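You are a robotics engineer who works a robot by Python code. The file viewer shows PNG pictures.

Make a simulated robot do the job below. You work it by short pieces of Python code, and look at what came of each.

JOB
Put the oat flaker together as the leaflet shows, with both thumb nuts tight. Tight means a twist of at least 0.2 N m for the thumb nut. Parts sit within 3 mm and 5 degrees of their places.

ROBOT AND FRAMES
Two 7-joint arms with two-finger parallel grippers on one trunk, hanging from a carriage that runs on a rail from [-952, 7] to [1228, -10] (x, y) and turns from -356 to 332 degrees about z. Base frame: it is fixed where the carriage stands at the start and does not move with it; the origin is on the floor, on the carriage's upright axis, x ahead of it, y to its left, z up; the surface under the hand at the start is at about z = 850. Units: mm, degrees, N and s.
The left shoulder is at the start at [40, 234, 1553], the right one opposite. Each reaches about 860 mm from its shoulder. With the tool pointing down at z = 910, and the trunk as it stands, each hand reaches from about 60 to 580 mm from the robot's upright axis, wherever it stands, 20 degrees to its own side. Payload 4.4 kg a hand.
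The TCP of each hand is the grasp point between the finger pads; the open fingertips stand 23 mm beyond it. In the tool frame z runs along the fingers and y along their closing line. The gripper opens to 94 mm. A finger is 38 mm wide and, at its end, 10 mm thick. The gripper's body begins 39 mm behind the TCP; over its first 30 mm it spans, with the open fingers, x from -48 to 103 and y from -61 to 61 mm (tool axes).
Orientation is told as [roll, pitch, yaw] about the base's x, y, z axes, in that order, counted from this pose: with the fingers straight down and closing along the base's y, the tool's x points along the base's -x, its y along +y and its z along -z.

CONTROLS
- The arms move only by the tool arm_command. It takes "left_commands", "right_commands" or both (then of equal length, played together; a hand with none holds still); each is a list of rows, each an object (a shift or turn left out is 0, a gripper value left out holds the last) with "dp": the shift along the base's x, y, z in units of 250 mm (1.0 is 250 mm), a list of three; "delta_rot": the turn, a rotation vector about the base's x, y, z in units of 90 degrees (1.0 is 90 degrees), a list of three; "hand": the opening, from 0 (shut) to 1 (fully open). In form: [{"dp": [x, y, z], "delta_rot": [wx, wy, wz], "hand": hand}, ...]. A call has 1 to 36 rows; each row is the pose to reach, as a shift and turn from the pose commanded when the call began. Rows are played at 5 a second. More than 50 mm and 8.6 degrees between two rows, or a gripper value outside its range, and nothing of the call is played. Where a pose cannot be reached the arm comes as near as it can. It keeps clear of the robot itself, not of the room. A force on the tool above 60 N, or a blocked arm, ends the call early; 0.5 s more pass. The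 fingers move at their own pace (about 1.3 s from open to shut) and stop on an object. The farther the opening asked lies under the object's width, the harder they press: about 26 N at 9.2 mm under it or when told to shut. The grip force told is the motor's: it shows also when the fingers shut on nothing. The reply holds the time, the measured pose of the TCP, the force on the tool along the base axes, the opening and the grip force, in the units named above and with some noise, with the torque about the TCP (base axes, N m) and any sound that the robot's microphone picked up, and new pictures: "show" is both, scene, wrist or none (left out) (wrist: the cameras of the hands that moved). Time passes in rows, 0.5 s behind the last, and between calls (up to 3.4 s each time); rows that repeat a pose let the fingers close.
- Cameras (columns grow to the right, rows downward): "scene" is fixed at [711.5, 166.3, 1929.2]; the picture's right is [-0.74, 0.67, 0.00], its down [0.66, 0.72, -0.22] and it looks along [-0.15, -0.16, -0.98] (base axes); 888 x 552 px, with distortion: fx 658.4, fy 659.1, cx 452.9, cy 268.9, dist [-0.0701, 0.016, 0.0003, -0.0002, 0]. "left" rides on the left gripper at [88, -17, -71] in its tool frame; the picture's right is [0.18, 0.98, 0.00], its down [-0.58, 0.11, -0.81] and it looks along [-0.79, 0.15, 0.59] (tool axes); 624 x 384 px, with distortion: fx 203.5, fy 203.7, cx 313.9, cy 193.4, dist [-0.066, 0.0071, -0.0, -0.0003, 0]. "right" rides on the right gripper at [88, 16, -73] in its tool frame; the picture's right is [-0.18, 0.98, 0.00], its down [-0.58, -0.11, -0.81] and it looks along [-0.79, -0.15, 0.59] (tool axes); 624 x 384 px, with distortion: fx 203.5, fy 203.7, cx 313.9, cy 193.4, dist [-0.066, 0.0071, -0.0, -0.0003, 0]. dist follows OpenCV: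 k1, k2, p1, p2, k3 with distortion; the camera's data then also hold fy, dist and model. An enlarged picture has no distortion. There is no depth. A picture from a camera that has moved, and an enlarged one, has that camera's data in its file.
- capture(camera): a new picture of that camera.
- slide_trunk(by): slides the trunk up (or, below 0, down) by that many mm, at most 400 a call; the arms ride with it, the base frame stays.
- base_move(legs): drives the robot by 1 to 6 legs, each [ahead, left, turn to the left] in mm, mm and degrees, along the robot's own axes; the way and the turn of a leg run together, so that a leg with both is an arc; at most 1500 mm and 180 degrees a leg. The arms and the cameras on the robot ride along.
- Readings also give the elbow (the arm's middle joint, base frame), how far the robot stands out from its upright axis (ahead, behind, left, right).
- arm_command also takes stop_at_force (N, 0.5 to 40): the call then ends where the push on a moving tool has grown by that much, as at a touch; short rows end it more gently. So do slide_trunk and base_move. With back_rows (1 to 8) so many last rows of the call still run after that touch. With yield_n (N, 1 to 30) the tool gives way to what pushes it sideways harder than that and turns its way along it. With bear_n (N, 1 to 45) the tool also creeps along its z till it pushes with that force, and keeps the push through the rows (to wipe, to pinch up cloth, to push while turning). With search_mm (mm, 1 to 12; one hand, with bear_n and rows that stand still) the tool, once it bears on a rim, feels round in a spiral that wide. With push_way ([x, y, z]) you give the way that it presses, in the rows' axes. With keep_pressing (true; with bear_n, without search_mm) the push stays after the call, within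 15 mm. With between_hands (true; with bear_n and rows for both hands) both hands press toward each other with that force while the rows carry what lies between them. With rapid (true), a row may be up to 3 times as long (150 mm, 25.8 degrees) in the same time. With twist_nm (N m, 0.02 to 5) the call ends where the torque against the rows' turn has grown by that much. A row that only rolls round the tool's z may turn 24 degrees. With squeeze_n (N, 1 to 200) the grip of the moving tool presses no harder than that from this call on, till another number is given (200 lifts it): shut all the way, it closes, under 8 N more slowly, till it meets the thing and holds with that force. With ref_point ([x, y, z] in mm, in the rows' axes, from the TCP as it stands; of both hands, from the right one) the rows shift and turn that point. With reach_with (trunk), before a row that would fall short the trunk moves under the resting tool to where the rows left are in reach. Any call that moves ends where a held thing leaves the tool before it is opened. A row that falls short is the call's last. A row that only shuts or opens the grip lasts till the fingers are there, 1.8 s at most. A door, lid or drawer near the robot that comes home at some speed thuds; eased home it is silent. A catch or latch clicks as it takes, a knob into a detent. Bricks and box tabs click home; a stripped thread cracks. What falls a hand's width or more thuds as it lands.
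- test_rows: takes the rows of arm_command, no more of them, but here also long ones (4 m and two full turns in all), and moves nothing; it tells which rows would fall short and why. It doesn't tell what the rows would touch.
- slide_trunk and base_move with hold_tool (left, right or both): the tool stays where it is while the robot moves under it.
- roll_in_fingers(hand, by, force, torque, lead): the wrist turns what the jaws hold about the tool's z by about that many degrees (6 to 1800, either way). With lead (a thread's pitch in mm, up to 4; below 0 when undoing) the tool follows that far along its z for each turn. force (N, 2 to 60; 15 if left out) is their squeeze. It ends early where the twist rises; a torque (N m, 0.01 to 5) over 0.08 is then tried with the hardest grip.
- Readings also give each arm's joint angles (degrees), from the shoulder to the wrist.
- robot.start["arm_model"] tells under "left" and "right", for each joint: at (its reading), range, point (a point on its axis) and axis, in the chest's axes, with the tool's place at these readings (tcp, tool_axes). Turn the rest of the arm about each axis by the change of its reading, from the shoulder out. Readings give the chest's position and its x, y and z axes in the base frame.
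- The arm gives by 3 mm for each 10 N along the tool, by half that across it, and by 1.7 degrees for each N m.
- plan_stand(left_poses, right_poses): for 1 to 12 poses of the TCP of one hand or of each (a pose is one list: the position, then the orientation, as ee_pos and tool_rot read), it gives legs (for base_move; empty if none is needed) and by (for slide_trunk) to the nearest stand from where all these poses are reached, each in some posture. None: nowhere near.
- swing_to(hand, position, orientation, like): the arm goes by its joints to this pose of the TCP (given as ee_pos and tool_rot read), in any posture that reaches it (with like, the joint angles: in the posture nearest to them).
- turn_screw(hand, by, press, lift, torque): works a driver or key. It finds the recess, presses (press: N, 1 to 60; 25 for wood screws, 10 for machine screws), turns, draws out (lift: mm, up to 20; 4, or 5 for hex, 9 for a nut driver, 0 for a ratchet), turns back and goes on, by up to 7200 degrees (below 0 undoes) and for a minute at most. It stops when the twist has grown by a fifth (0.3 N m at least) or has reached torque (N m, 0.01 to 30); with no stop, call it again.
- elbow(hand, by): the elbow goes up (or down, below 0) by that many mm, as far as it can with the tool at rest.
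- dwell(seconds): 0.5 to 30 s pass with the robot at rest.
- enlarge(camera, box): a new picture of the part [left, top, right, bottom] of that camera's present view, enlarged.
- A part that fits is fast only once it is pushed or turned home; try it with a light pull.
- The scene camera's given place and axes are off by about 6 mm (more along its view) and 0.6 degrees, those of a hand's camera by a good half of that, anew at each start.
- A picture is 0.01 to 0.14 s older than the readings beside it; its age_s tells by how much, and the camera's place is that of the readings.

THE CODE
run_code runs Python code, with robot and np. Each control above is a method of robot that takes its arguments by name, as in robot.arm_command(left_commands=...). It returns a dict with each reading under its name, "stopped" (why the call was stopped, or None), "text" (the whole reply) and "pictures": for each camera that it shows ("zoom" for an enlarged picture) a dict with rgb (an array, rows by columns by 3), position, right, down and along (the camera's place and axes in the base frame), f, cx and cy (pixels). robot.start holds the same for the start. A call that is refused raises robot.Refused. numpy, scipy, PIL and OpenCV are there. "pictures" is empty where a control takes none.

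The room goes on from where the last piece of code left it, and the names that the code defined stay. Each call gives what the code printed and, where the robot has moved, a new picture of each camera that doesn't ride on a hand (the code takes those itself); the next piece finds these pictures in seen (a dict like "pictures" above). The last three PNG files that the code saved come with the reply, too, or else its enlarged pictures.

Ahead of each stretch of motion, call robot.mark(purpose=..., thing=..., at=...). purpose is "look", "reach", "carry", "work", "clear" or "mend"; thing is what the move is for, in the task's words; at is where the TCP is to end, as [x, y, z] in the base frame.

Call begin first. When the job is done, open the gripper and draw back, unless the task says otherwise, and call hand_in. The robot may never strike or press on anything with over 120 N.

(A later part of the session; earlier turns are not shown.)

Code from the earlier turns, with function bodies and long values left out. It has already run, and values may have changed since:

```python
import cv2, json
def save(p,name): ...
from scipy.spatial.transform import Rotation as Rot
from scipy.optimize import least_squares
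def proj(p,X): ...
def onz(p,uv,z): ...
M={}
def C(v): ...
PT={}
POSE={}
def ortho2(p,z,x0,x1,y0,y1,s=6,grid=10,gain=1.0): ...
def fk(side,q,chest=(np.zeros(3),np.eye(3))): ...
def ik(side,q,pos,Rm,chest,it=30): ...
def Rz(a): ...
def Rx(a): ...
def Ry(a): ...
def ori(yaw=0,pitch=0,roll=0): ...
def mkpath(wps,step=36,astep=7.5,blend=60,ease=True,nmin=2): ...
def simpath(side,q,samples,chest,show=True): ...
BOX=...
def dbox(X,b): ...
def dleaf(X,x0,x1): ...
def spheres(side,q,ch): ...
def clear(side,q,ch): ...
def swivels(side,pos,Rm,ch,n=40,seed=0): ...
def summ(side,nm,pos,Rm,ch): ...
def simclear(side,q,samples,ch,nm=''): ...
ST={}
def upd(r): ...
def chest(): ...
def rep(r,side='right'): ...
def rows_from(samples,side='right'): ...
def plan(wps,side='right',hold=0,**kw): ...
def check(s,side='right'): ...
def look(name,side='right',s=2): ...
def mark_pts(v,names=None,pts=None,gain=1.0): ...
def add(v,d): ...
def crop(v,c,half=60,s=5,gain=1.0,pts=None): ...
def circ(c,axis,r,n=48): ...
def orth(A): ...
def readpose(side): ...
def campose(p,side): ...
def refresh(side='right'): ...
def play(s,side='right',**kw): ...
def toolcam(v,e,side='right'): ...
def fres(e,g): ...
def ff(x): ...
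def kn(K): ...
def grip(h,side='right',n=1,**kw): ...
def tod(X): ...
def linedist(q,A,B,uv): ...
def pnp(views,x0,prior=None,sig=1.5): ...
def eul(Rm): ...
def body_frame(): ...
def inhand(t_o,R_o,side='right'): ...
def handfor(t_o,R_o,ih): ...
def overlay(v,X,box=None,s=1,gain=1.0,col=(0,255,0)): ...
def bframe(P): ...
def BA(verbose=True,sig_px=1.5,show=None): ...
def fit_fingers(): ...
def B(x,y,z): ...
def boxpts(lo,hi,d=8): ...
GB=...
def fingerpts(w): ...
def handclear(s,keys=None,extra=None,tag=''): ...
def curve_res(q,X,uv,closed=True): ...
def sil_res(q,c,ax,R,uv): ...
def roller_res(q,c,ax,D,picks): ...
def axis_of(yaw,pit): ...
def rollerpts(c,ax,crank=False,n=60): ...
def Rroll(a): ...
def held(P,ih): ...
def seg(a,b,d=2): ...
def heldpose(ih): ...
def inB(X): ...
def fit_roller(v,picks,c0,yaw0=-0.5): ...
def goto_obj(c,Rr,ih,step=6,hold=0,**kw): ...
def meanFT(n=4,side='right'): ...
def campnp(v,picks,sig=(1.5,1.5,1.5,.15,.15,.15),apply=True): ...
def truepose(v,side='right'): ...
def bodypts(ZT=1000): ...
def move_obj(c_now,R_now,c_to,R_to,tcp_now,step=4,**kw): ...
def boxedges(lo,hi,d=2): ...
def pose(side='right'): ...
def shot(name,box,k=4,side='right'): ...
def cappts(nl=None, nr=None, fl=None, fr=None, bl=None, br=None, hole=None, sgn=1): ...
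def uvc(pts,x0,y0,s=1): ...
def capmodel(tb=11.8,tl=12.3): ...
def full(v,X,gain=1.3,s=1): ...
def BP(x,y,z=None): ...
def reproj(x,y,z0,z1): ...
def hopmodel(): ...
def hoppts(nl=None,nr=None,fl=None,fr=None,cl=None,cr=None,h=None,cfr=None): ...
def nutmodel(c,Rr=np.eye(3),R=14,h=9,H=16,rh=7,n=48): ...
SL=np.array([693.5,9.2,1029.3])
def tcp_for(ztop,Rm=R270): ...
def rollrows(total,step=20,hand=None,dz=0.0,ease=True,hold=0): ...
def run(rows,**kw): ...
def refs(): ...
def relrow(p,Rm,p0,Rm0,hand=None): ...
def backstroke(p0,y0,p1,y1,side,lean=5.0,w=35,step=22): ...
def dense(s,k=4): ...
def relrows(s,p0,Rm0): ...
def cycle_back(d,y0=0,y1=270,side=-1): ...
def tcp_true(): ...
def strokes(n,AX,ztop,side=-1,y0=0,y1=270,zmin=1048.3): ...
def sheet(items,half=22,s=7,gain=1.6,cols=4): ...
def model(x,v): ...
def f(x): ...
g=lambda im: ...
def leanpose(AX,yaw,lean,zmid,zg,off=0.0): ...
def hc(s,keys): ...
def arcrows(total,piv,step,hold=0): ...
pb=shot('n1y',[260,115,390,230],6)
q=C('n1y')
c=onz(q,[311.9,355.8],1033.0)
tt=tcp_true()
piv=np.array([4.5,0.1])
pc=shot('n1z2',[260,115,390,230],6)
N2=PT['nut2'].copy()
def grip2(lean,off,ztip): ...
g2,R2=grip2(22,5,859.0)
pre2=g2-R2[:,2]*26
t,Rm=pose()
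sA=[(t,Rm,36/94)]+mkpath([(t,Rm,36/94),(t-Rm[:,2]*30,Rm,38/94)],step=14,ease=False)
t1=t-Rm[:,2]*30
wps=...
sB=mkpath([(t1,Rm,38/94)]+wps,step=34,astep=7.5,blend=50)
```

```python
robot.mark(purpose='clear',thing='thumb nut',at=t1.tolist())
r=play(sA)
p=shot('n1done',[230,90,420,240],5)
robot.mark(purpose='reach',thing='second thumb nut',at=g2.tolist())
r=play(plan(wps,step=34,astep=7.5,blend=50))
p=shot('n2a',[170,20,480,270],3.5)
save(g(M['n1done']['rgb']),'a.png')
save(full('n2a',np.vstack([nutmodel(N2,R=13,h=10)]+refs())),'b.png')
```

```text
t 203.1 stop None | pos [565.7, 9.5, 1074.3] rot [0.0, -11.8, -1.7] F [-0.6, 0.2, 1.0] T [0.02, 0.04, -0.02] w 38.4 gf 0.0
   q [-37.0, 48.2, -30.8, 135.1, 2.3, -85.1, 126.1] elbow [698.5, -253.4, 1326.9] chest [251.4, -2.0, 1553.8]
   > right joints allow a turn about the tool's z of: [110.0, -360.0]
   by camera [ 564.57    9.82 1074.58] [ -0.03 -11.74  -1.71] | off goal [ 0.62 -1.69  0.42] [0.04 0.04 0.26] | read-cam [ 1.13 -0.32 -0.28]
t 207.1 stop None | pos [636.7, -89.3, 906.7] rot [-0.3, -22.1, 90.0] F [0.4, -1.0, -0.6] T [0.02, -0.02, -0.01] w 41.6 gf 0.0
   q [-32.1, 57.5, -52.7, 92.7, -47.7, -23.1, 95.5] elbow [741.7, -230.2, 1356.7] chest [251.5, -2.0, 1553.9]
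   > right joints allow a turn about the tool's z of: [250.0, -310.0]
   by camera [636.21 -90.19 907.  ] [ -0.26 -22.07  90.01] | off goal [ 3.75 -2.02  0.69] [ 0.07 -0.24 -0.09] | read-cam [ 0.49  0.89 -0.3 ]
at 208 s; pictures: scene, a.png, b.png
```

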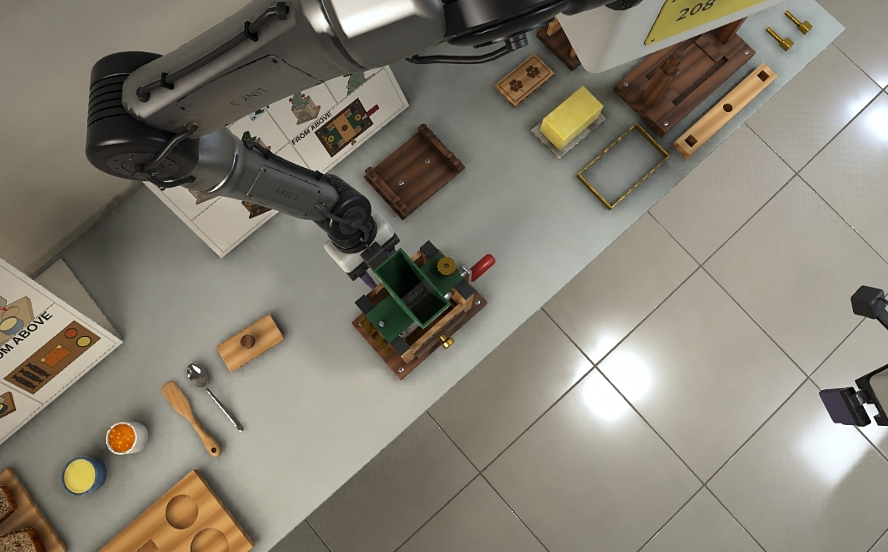

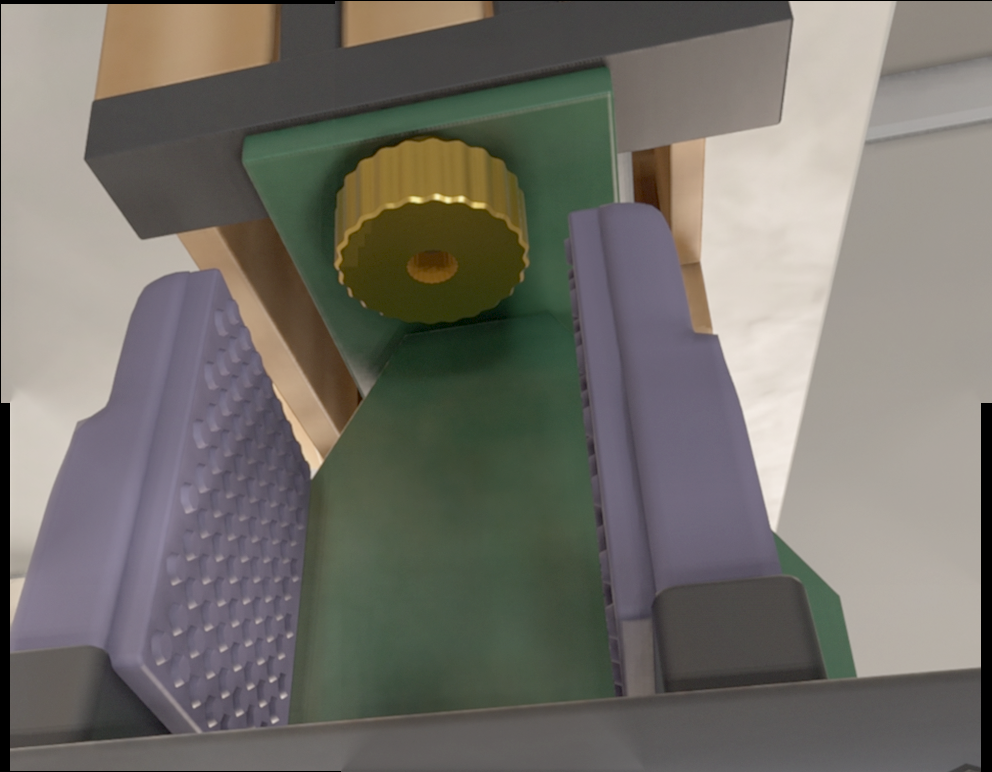

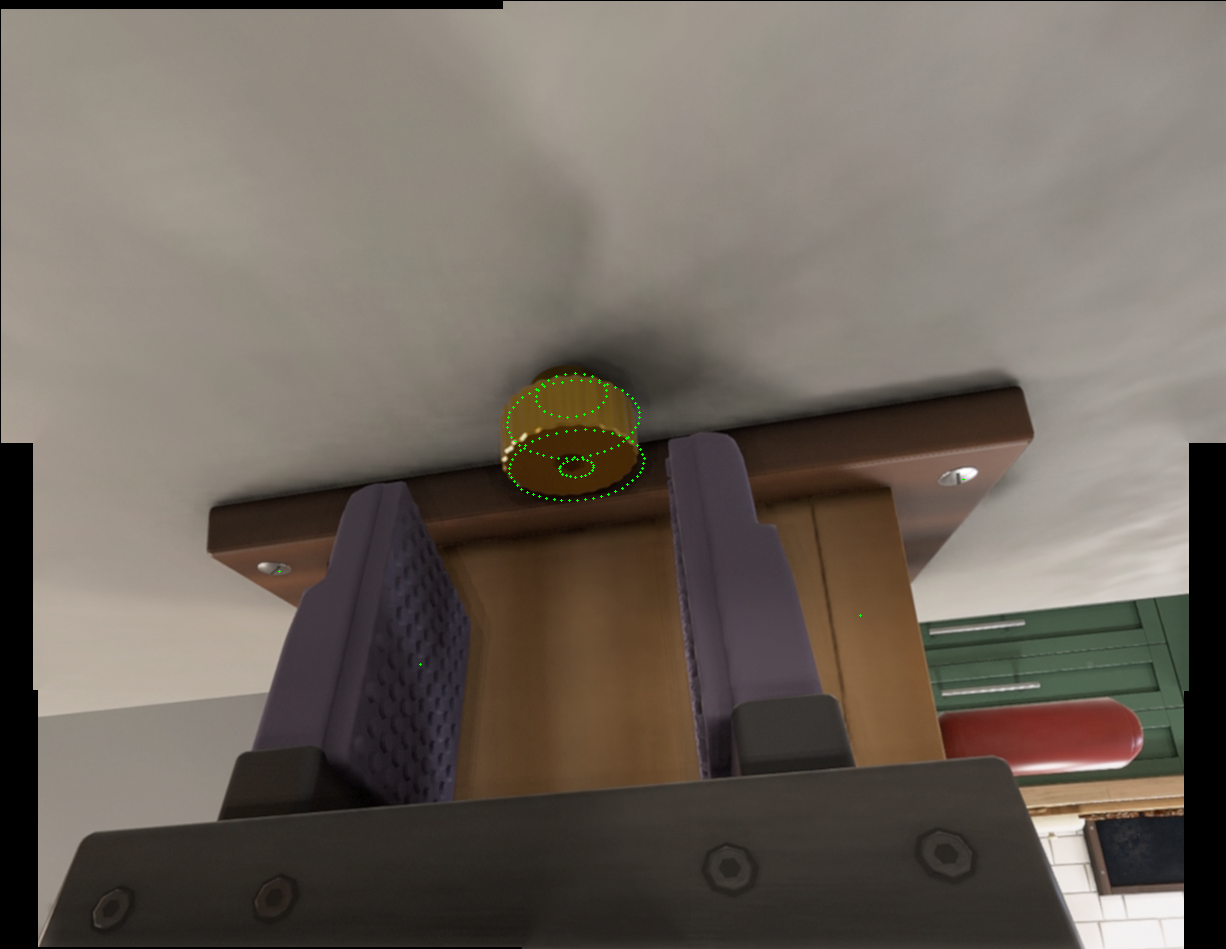

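```python
p=shot('n2z',[270,100,375,175],6)
q=C('n2a'); print(onz(q,[571.5,465],867.3),onz(q,[274,568],864.3),PT['scrC'],onz(q,[957,476],864.2),PT['scrA'])
N2b=N2+[0.9,-0.6,0]
save(overlay('n2z',nutmodel(N2b,R=13,h=10,H=17),s=3.5,gain=2.0),'a.png')
```

```text
[633.19 -75.73 867.3 ] [715.83 -42.88 864.3 ] [715.79 -40.81 864.37] [551.93 -41.29 864.2 ] [550.08 -39.37 864.19]
at 208 s; pictures: a.png
```

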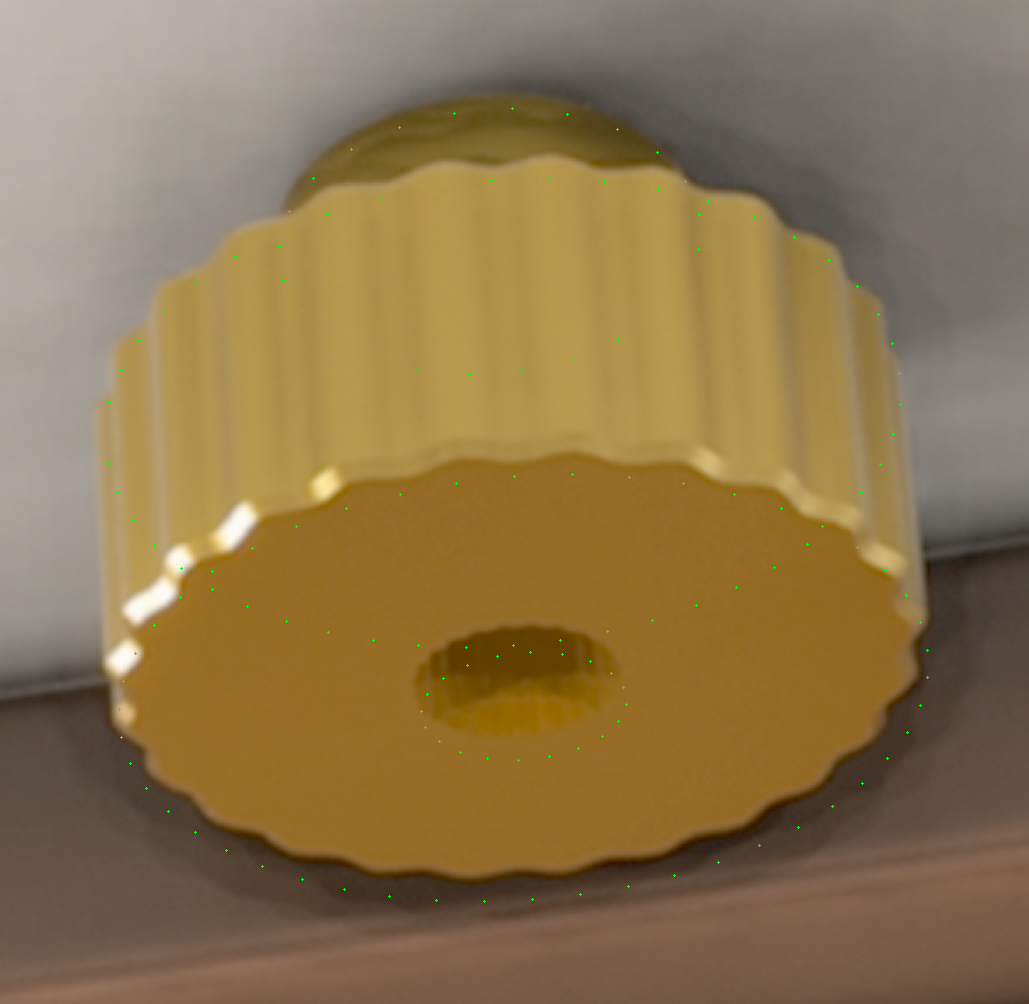

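```python
gg=g2+[1.0,0,-0.4]
s=plan([(gg-R2[:,2]*12,R2,0.42),(gg,R2,0.40)],step=6,blend=8)+[(gg,R2,0.0)]
r=play(s,stop_at_force=8)
p=shot('n2g',[240,110,420,260],6)
save(g(p['rgb']),'a.png')
```

```text
t 210.6 stop None | pos [629.8, -75.5, 881.7] rot [-0.3, -22.1, 90.0] F [0.3, 0.1, -0.2] T [0.0, -0.02, -0.03] w 24.4 gf 25.9
   q [-27.7, 53.8, -55.3, 87.5, -47.4, -21.7, 95.1] elbow [727.9, -223.8, 1328.7] chest [251.5, -2.0, 1554.0]
   > right joints allow a turn about the tool's z of: [260.0, -310.0]
   by camera [629.94 -77.14 881.24] [ -0.23 -22.05  90.05] | off goal [-3.52  1.3  -0.55] [ 0.05 -0.21 -0.04] | read-cam [-0.14  1.64  0.46]
at 211 s; pictures: scene, a.png
```

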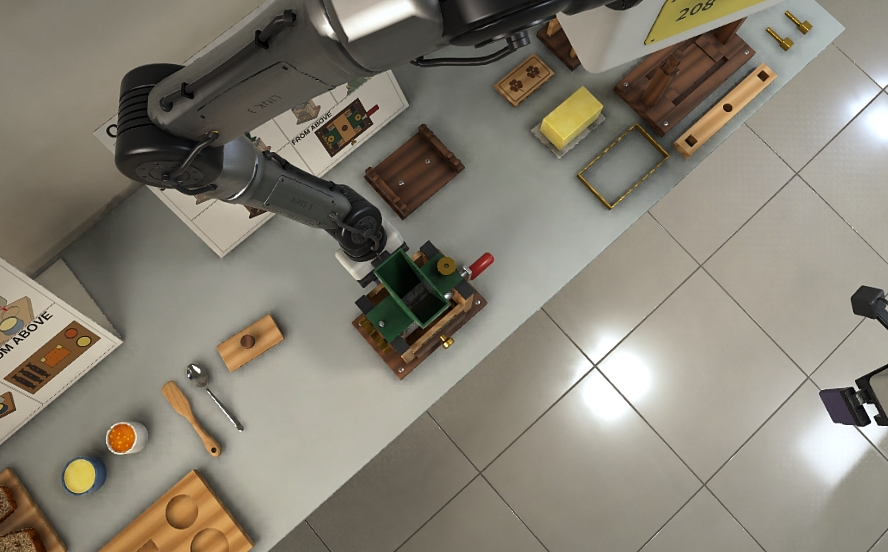

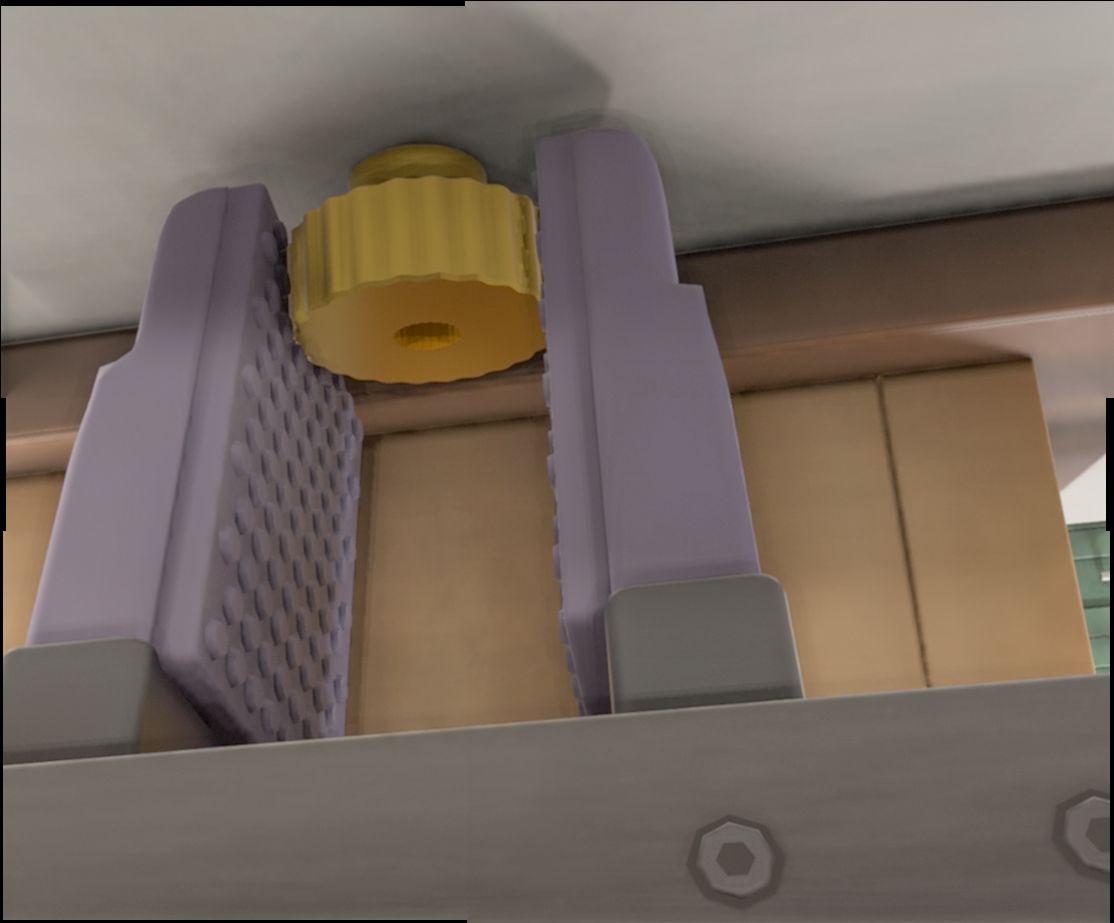

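```python
def fitnut(v,pk,c0,Rr=np.eye(3),dims=(12.85,10,16.5,7.2),free_tilt=True,prior=None):
    q=C(v); R_,h_,H_,rh_=dims
    def f(x):
        Rn=Rot.from_rotvec(np.radians([x[3],x[4],0])).as_matrix()@Rr; z=Rn[:,2]; c=x[:3]
        cv={'top':circ(c,z,R_,96),'bot':circ(c-z*h_,z,R_,96),'hub':circ(c-z*H_,z,rh_,64),'hole':circ(c,z,3.27,48)}
        r=[curve_res(q,cv[k],uv) for k,l in pk.items() for uv in l]
        r+=list(x[3:5]/(3.0 if free_tilt else 0.05))
        if prior is not None: r+=list(prior(x))
        return np.array(r)
    s=least_squares(f,np.r_[c0,0,0]); sd=np.sqrt(np.diag(np.linalg.inv(s.jac.T@s.jac)))
    print(v,s.x,'sd',sd,'res',s.fun.round(1)); return s.x
save(crop('n2g',(420,262),half=150,s=4,gain=1.8),'a.png')
print(M['n2z']['rgb'].shape); uv=proj(C('n2z'),N2b)[0]; print(uv)
save(crop('n2z',(uv[0],uv[1]-55),half=150,s=4,gain=2.0),'b.png')
```

```text
(460, 650, 3)
[280.62 228.07]
at 211 s; pictures: a.png, b.png
```

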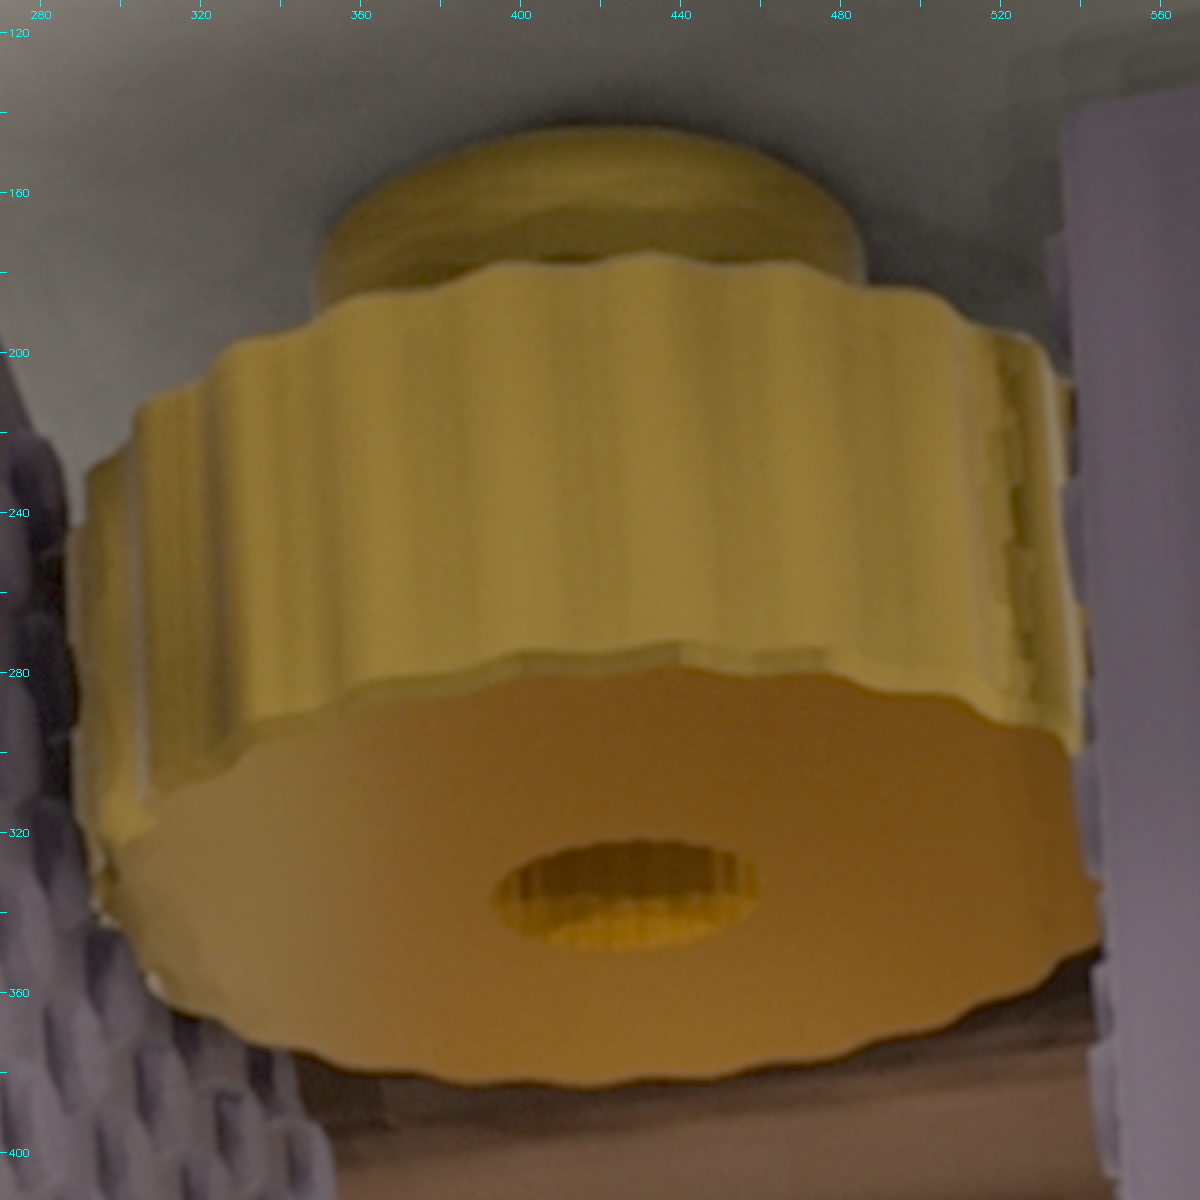

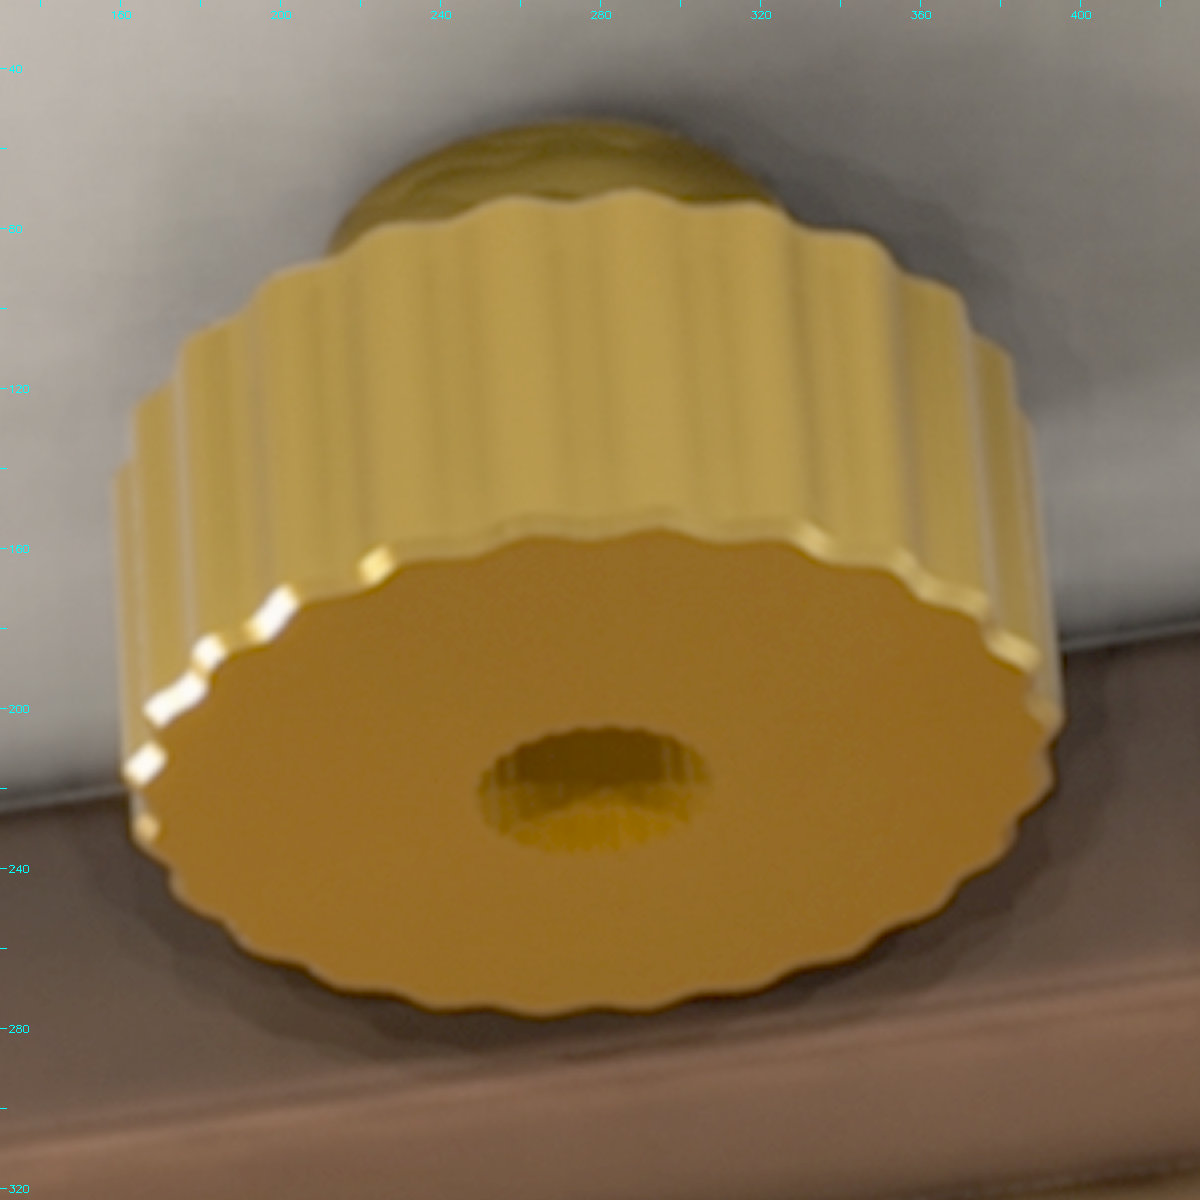

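```python
def cv_(d,x0,y0,s=4): return {k:[(x0+a/s,y0+b/s) for a,b in l] for k,l in d.items()}
pg=cv_(dict(bot=[(140,405),(235,342),(360,295),(510,263),(655,254),(795,263),(925,293),(1030,338),(90,470)],
 top=[(585,1088),(470,1085),(700,1080),(825,1060),(930,1030),(1020,993),(365,1072),(255,1045),(170,1005),(530,660),(675,653),(825,660),(955,685),(380,688),(255,730)],
 hub=[(610,126),(500,140),(400,182),(335,232),(720,137),(800,175),(850,222)],
 hole=[(492,903),(762,887),(630,838),(620,952),(550,853),(710,848),(540,940),(710,935)]),270,112)
pz=cv_(dict(bot=[(135,405),(190,342),(270,275),(380,225),(510,196),(635,189),(760,203),(870,238),(955,288),(1008,352)],
 top=[(545,1018),(435,1013),(645,1010),(755,990),(855,955),(935,912),(1008,848),(335,990),(245,950),(178,897),(535,522),(665,517),(795,530),(905,560),(400,552),(290,598),(985,600)],
 hub=[(580,120),(480,135),(400,175),(340,230),(670,132),(740,168)],
 hole=[(477,798),(713,780),(600,725),(590,853),(520,745),(680,742),(520,840),(675,830)]),130,23)
q=C('n2z')
def f(x):
    c=np.array([x[0],-74.5,x[1]]); z=np.array([0,0,1.])
    cv={'top':circ(c,z,x[2],96),'bot':circ(c-z*x[3],z,x[6],96),'hub':circ(c-z*x[4],z,x[5],64),'hole':circ(c,z,3.27,48)}
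    return np.array([curve_res(q,cv[k],uv) for k,l in pz.items() for uv in l]+[(x[6]-x[2])/0.2])
s_=least_squares(f,[633.4,866.6,12.9,10,16.5,7.2,12.9]); print(s_.x,s_.fun.round(1))
DIMS=(s_.x[2],s_.x[3],s_.x[4],s_.x[5])
x=fitnut('n2g',pg,[630,-74.5,867],dims=DIMS)
x2=fitnut('n2g',pg,[630,-74.5,867],dims=DIMS,free_tilt=False)
t,Rm=POSE['n2g']; print(Rm.T@(x[:3]-t),Rm.T@(x2[:3]-t))
```

```text
[633.54 866.    13.22   9.78  16.79   6.73  13.17] [ 0.3 -1.3  0.1  0.4  0.1  0.  -0.  -0.1  0.3 -0.1  0.7  1.1  0.2  0.2
 -0.2 -0.7 -1.6  0.6 -0.3 -1.   0.5 -0.1 -0.1  0.3  0.3 -0.1  1.   0.3
 -0.1 -1.   0.2  0.5  0.1  1.1  0.4  0.4  1.1  0.4 -0.3  0.6  0.7 -0.2]
n2g [630.16 -75.08 866.26   0.02   0.26] sd [0.05 0.19 0.1  0.14 0.2 ] res [-0.8 -0.6 -0.7 -0.3 -0.4 -0.3 -0.7 -0.7 -1.1  0.4  0.4  0.2 -0.1 -0.9
 -1.4  0.2  0.  -0.8  1.   0.4  0.3 -0.2  0.8  0.5  1.2  0.8 -0.3  1.2
  1.6  0.1  0.6  0.8  0.1  0.4  1.8  0.1 -0.3  1.   1.3  0.   0.1]
n2g [630.15 -75.06 866.25  -0.     0.01] sd [0.05 0.18 0.09 0.05 0.05] res [-0.6 -0.4 -0.6 -0.3 -0.5 -0.5 -0.9 -0.9 -1.1  0.4  0.2  0.2  0.  -0.6
 -1.1 -0.  -0.3 -1.1  1.1  0.3  0.1 -0.6  1.   0.8  1.3  0.8 -0.4  0.9
  1.6  0.3  1.   0.9 -0.   0.4  1.8  0.2 -0.5  1.   1.4 -0.   0.3]
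[ 3.72 -0.17 14.66] [ 3.7  -0.15 14.68]
at 211 s; pictures: none, as the robot has not moved
```

```python
NT2=np.array([4.3,-0.15,14.2]); t,Rm=pose(); AX2=Rm.T@np.array([0,0,1.])
def nutpose(c,yaw):
    R_=Rz(yaw)@ori(0,-22.05); return np.array(c,float)-R_@NT2,R_
print(nutpose([0,0,0],180)[1]@AX2)
nx=np.vstack([circ(NT2,AX2,13,24),circ(NT2-10*AX2,AX2,13,24),circ(NT2-16.5*AX2,AX2,7,16)])
BOX['hopper']=([609.6,-41.4,1011],[658.4,60,1085.7]); BOX['gears']=([704,-25,960],[718,44,998])
for z in (1045,1037):
    print(z); s=[nutpose([SL[0],SL[1],z],y)+(25/94,) for y in range(270,89,-15)]; hc(s,['hopper','flange'])
Y0=215
hv,Rh=nutpose([SL[0]+0.5,SL[1],1029.3+16.5+7],Y0)
wps=[(t-Rm[:,2]*40,Rm,0),(np.array([685,-140,990.]),ori(118,-22),0),(np.array([735,-75,1075.]),ori(165,-22),0),(hv+[12,-4,16],ori(Y0-6,-22),0),(hv,Rh,0)]
s=plan(wps,step=36,astep=8,blend=50)
handclear(s,extra=nx); check(s)
```

```text
[0. 0. 1.]
1045
hopper 0hoppe 1hoppe 3hoppe 2hoppe 2hoppe 5hoppe 10hoppe 5hoppe 2hoppe 1hoppe 3hoppe 1hoppe 0hoppe
flange 16flang 16flang 16flang 16flang 16flang 16flang 16flang 16flang 16flang 16flang 16flang 16flang 16flang
1037
hopper 0hoppe 0hoppe 3hoppe 2hoppe 2hoppe 5hoppe 10hoppe 5hoppe 2hoppe 1hoppe 3hoppe 0hoppe 0hoppe
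flange 8flang 8flang 8flang 8flang 8flang 8flang 8flang 8flang 8flang 8flang 8flang 8flang 8flang
 10table 22back 33hoppe 46hoppe 58wallL 60wallL 54wallL 44capL 37capL 37capL 43capL 44capL 41capL 38hoppe 31hoppe 25hoppe 20hoppe 11hoppe 7hoppe
19 rows; every row is in reach
  sim err 38.9 q [ -34.   71.  -19.  115. -111.   62.   61.] elb [ 804. -197. 1429.] clr 46 hopper
at 211 s; pictures: scene
```

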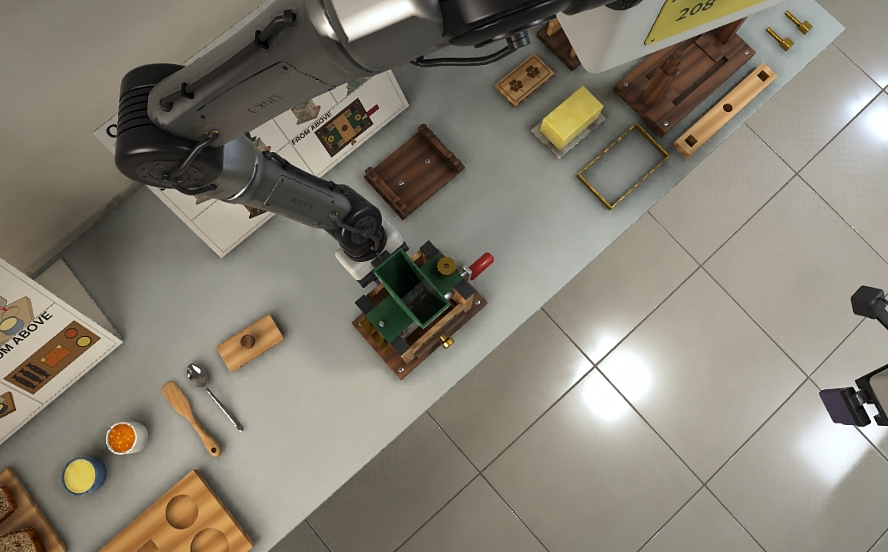

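```python
def qtrace(s,side='right'):
    q=np.array(ST[side+'_joint angles']); ch=chest()
    for p,R_,h_ in s:
        q,e=ik(side,q,p,R_,ch); print(q.round().astype(int).tolist(),round(e,1),end='; ')
    print()
Y0=195
hv,Rh=nutpose([SL[0]+0.5,SL[1],1029.3+16.5+7],Y0)
wps=[(t-Rm[:,2]*45,Rm,0),(np.array([660,-112,1020.]),ori(100,-20),0),(np.array([722,-62,1085.]),ori(145,-20),0),(hv+[12,-4,16],ori(Y0-8,-22),0),(hv,Rh,0)]
s=plan(wps,step=36,astep=8,blend=50)
handclear(s,extra=nx); check(s); qtrace(s)
```

```text
11table 21back 27hoppe 32hoppe 33hoppe 33capL 29capL 30hoppe 31hoppe 33hoppe 33hoppe 31hoppe 28hoppe 26hoppe 25hoppe 20hoppe 12hoppe 8studL
18 rows; every row is in reach
  sim err 1.0 q [ -39.   74.  -16.  114.   74.  -51. -105.] elb [ 809. -200. 1448.] clr 46 hopper
[-29, 55, -55, 90, -48, -23, 96] 0.0; [-32, 59, -55, 95, -48, -25, 96] 0.0; [-35, 65, -55, 102, -47, -27, 96] 0.0; [-37, 71, -55, 107, -47, -28, 96] 0.0; [-38, 77, -55, 111, -49, -27, 95] 0.0; [-38, 81, -55, 113, -50, -25, 93] 0.0; [-37, 85, -56, 114, -51, -21, 89] 0.0; [-35, 88, -55, 115, -51, -16, 84] 0.0; [-34, 91, -55, 115, -50, -12, 79] 0.0; [-34, 93, -53, 116, -47, -7, 70] 0.0; [-47, 95, -39, 116, -35, -4, 53] 0.0; [-63, 99, -23, 116, -29, -2, 44] 0.0; [-66, 99, -16, 116, 72, -5, -63] 1.0; [-66, 95, -10, 116, 84, -15, -83] 0.0; [-61, 82, -2, 115, 81, -35, -94] 0.0; [-48, 80, -11, 115, 79, -42, -99] 0.0; [-42, 76, -15, 115, 76, -49, -103] 0.0; [-39, 74, -16, 114, 74, -51, -105] 0.0;
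at 211 s; pictures: scene
```

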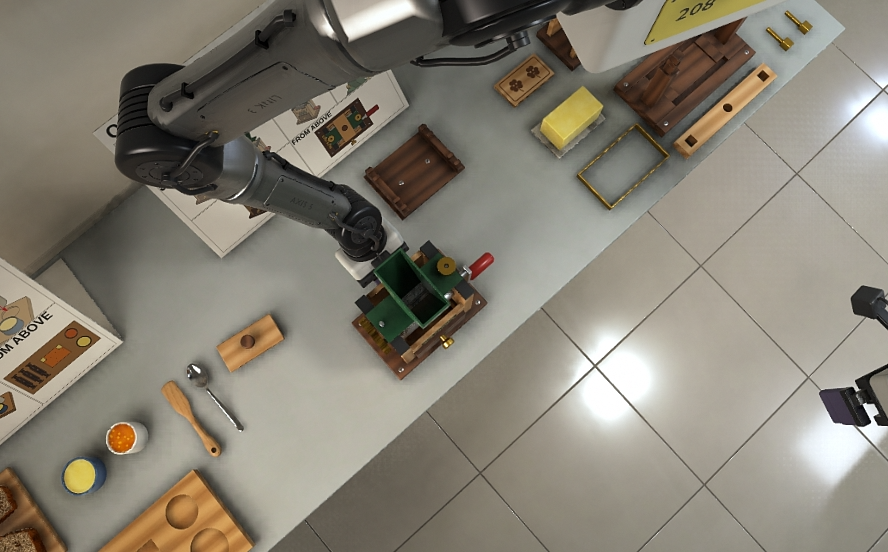

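```python
for lm in (8,2):
    wps=[(t-Rm[:,2]*45,Rm,0),(np.array([655,-118,1020.]),ori(105,-13),0),(np.array([722,-62,1095.]),ori(150,-lm),0),(hv+[12,-4,18],ori(Y0-8,-17),0),(hv,Rh,0)]
    s=plan(wps,step=36,astep=8,blend=50)
    handclear(s,extra=nx); check(s); qtrace(s)
```

```text
10table 21back 26hoppe 28hoppe 27hoppe 30hoppe 34capL 34hoppe 35hoppe 37hoppe 38hoppe 35hoppe 31hoppe 29hoppe 27hoppe 19hoppe 11hoppe 8studL
18 rows; every row is in reach
  sim err 0.0 q [ -21.   81.  -41.  114.   77.  -42. -101.] elb [ 832. -163. 1474.] clr 46 hopper
[-29, 55, -55, 90, -48, -23, 96] 0.0; [-32, 59, -55, 95, -47, -25, 96] 0.0; [-32, 66, -58, 102, -42, -28, 91] 0.0; [-31, 72, -61, 108, -37, -29, 85] 0.0; [-30, 78, -64, 113, -33, -29, 78] 0.0; [-28, 82, -66, 116, -28, -28, 70] 0.0; [-25, 85, -67, 118, -22, -25, 59] 0.0; [-22, 88, -68, 119, -15, -23, 46] 0.0; [-20, 91, -68, 121, -5, -22, 31] 0.0; [-19, 93, -66, 122, 6, -20, 15] 0.0; [-20, 94, -62, 122, 18, -20, -3] 0.0; [-23, 94, -56, 122, 31, -20, -22] 0.0; [-26, 93, -50, 121, 44, -21, -42] 0.0; [-27, 92, -46, 120, 56, -25, -60] 0.0; [-25, 89, -43, 119, 65, -29, -75] 0.0; [-23, 86, -42, 117, 71, -35, -89] 0.0; [-21, 83, -41, 115, 75, -40, -98] 0.0; [-21, 81, -41, 114, 77, -42, -101] 0.0; 
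 10table 21back 25hoppe 28hoppe 27hoppe 28hoppe 33hoppe 33capL 35hoppe 38hoppe 40hoppe 39hoppe 35hoppe 31hoppe 29hoppe 26hoppe 19hoppe 11hoppe 8studL
19 rows; every row is in reach
  sim err 0.0 q [ -12.   83.  -51.  114.   77.  -40. -101.] elb [ 836. -154. 1479.] clr 46 hopper
[-29, 55, -55, 90, -48, -23, 96] 0.0; [-32, 59, -55, 95, -47, -25, 96] 0.0; [-32, 65, -57, 102, -43, -27, 92] 0.0; [-32, 71, -61, 108, -38, -29, 86] 0.0; [-30, 77, -63, 113, -33, -29, 79] 0.0; [-27, 81, -66, 116, -27, -29, 70] 0.0; [-24, 84, -68, 118, -20, -28, 59] 0.0; [-21, 87, -69, 120, -12, -27, 45] 0.0; [-18, 89, -69, 122, -3, -27, 31] 0.0; [-17, 91, -68, 123, 6, -28, 17] 0.0; [-16, 93, -66, 124, 14, -28, 4] 0.0; [-16, 94, -64, 124, 22, -28, -10] 0.0; [-17, 93, -61, 123, 31, -27, -25] 0.0; [-17, 92, -57, 122, 42, -27, -42] 0.0; [-16, 91, -55, 121, 53, -28, -59] 0.0; [-15, 89, -53, 119, 63, -31, -75] 0.0; [-13, 86, -52, 117, 71, -35, -89] 0.0; [-12, 84, -51, 115, 76, -38, -97] 0.0; [-12, 83, -51, 114, 77, -40, -101] 0.0;
at 211 s; pictures: scene
```

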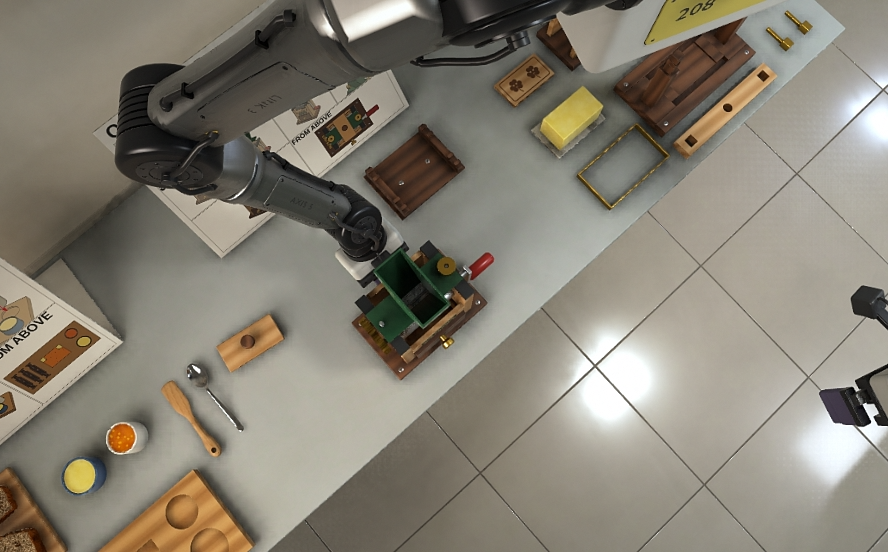

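```python
robot.mark(purpose='carry',thing='second thumb nut',at=nutpose([SL[0],SL[1],1038.5],Y0)[0].tolist())
r=play(s)
p=shot('n2h',[190,20,460,250],4.5)
t,Rm=pose(); print('nut top',t+Rm@NT2,'hub bottom',t+Rm@(NT2-16.5*AX2))
def view2(v):
    t,Rm=POSE[v]
    return np.vstack([t+nx@Rm.T,circ(SL,[0,0,1],2.2,16),circ([SL[0],SL[1],1015.7],[0,0,1],3.7,20)]+refs())
save(full('n2h',view2('n2h'),gain=1.5),'a.png')
```

```text
t 215.4 stop None | pos [695.6, 12.4, 1066.6] rot [0.4, -21.9, -164.7] F [-0.3, -0.2, -1.5] T [0.01, -0.02, 0.03] w 24.4 gf 25.7
   q [-12.3, 82.0, -50.1, 114.1, 76.9, -41.1, -100.4] elbow [831.9, -156.4, 1472.9] chest [251.4, -2.0, 1554.0]
   > right joints allow a turn about the tool's z of: [270.0, -70.0]
   by camera [ 696.15   11.71 1067.24] [   0.33  -21.95 -164.69] | off goal [ 0.82  2.31 -0.33] [-0.27 -0.18  0.43] | read-cam [-0.55  0.69 -0.64]
nut top [ 694.86   11.43 1052.46] hub bottom [ 694.93   11.3  1035.97]
at 215 s; pictures: scene, a.png
```

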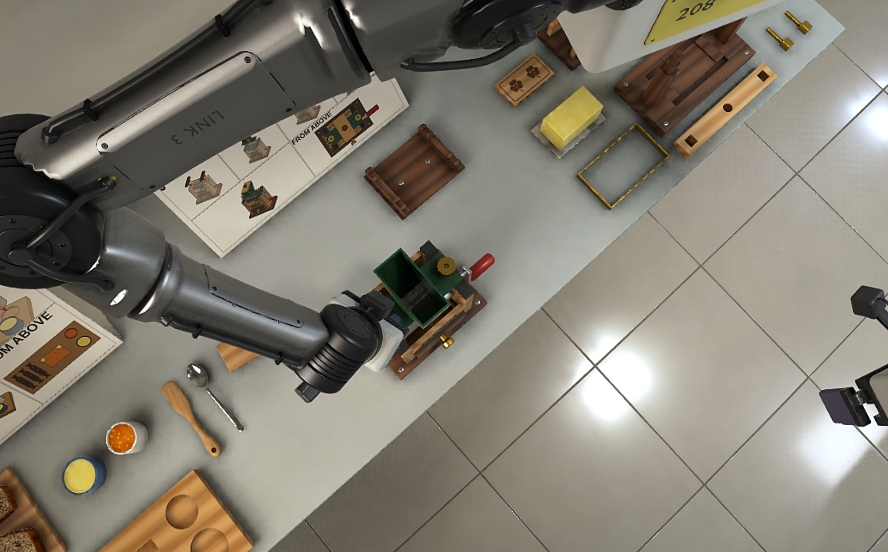

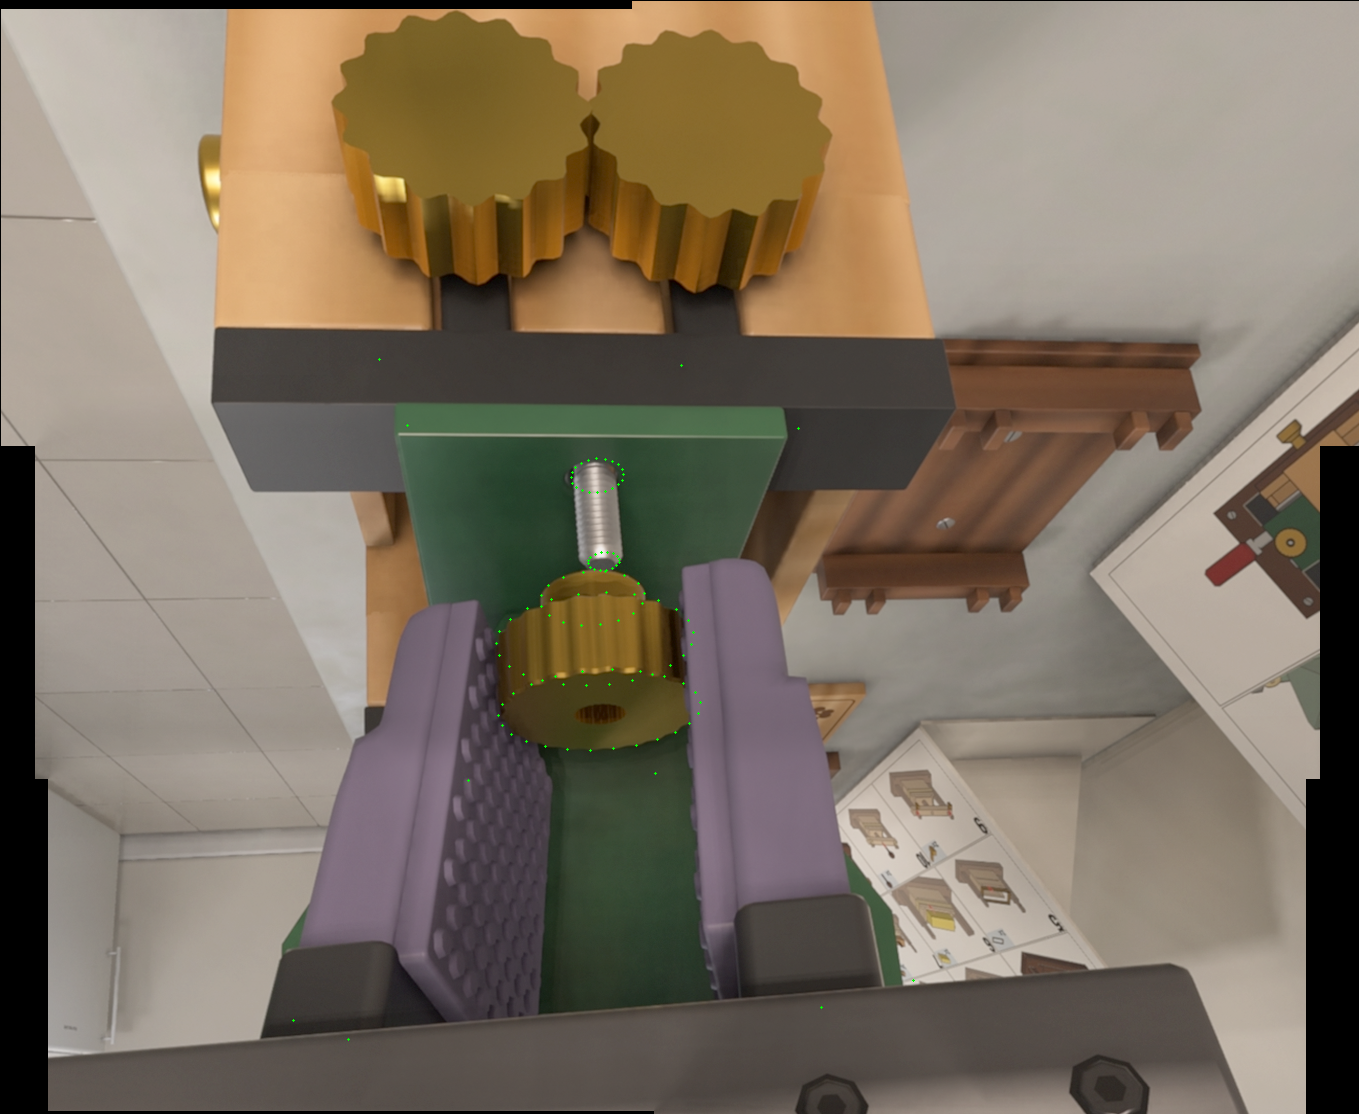

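```python
t,Rm=pose(); d=np.array([-0.75,-0.1,0])
Rc=Rot.from_rotvec(np.radians([0.15,0.1,0])).as_matrix()@Rm
s=[(t+d*min(1,z/3)+[0,0,-z],Rc,0.0) for z in (1.8,3.6,5,6,7,8,9,10,11,12.3,13.6,15)]
r=play(s,stop_at_force=3)
p=shot('n2i',[230,60,420,230],6)
t,Rm=pose(); print('nut top',t+Rm@NT2,'hub bottom',t+Rm@(NT2-16.5*AX2))
save(full('n2i',view2('n2i'),gain=1.5),'a.png')
```

```text
t 217.6 stop stopped in row 8 (right hand): the force on the tool changed by as much as was asked; the commanded pose now lies on the row's line, as far along as the tool got | pos [694.5, 10.7, 1059.3] rot [0.4, -21.9, -164.7] F [-0.2, 0.5, -0.7] T [0.02, 0.01, -0.05] w 24.4 gf 25.8
   q [-12.3, 80.9, -50.3, 113.1, 76.3, -41.2, -100.7] elbow [835.2, -154.2, 1470.9] chest [251.4, -2.0, 1553.9]
   > right joints allow a turn about the tool's z of: [270.0, -70.0]
   > stopped in row 8 (right hand): the force on the tool changed by as much as was asked; the commanded pose now lies on the row's line, as far along as the tool got
   by camera [ 695.61   10.44 1060.04] [   0.36  -21.92 -164.75] | off goal [ 0.21 -1.17  7.79] [-0.18 -0.13 -0.05] | read-cam [-1.11  0.26 -0.74]
nut top [ 694.33   10.15 1045.26] hub bottom [ 694.41   10.01 1028.76]
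at 218 s; pictures: scene, a.png
```

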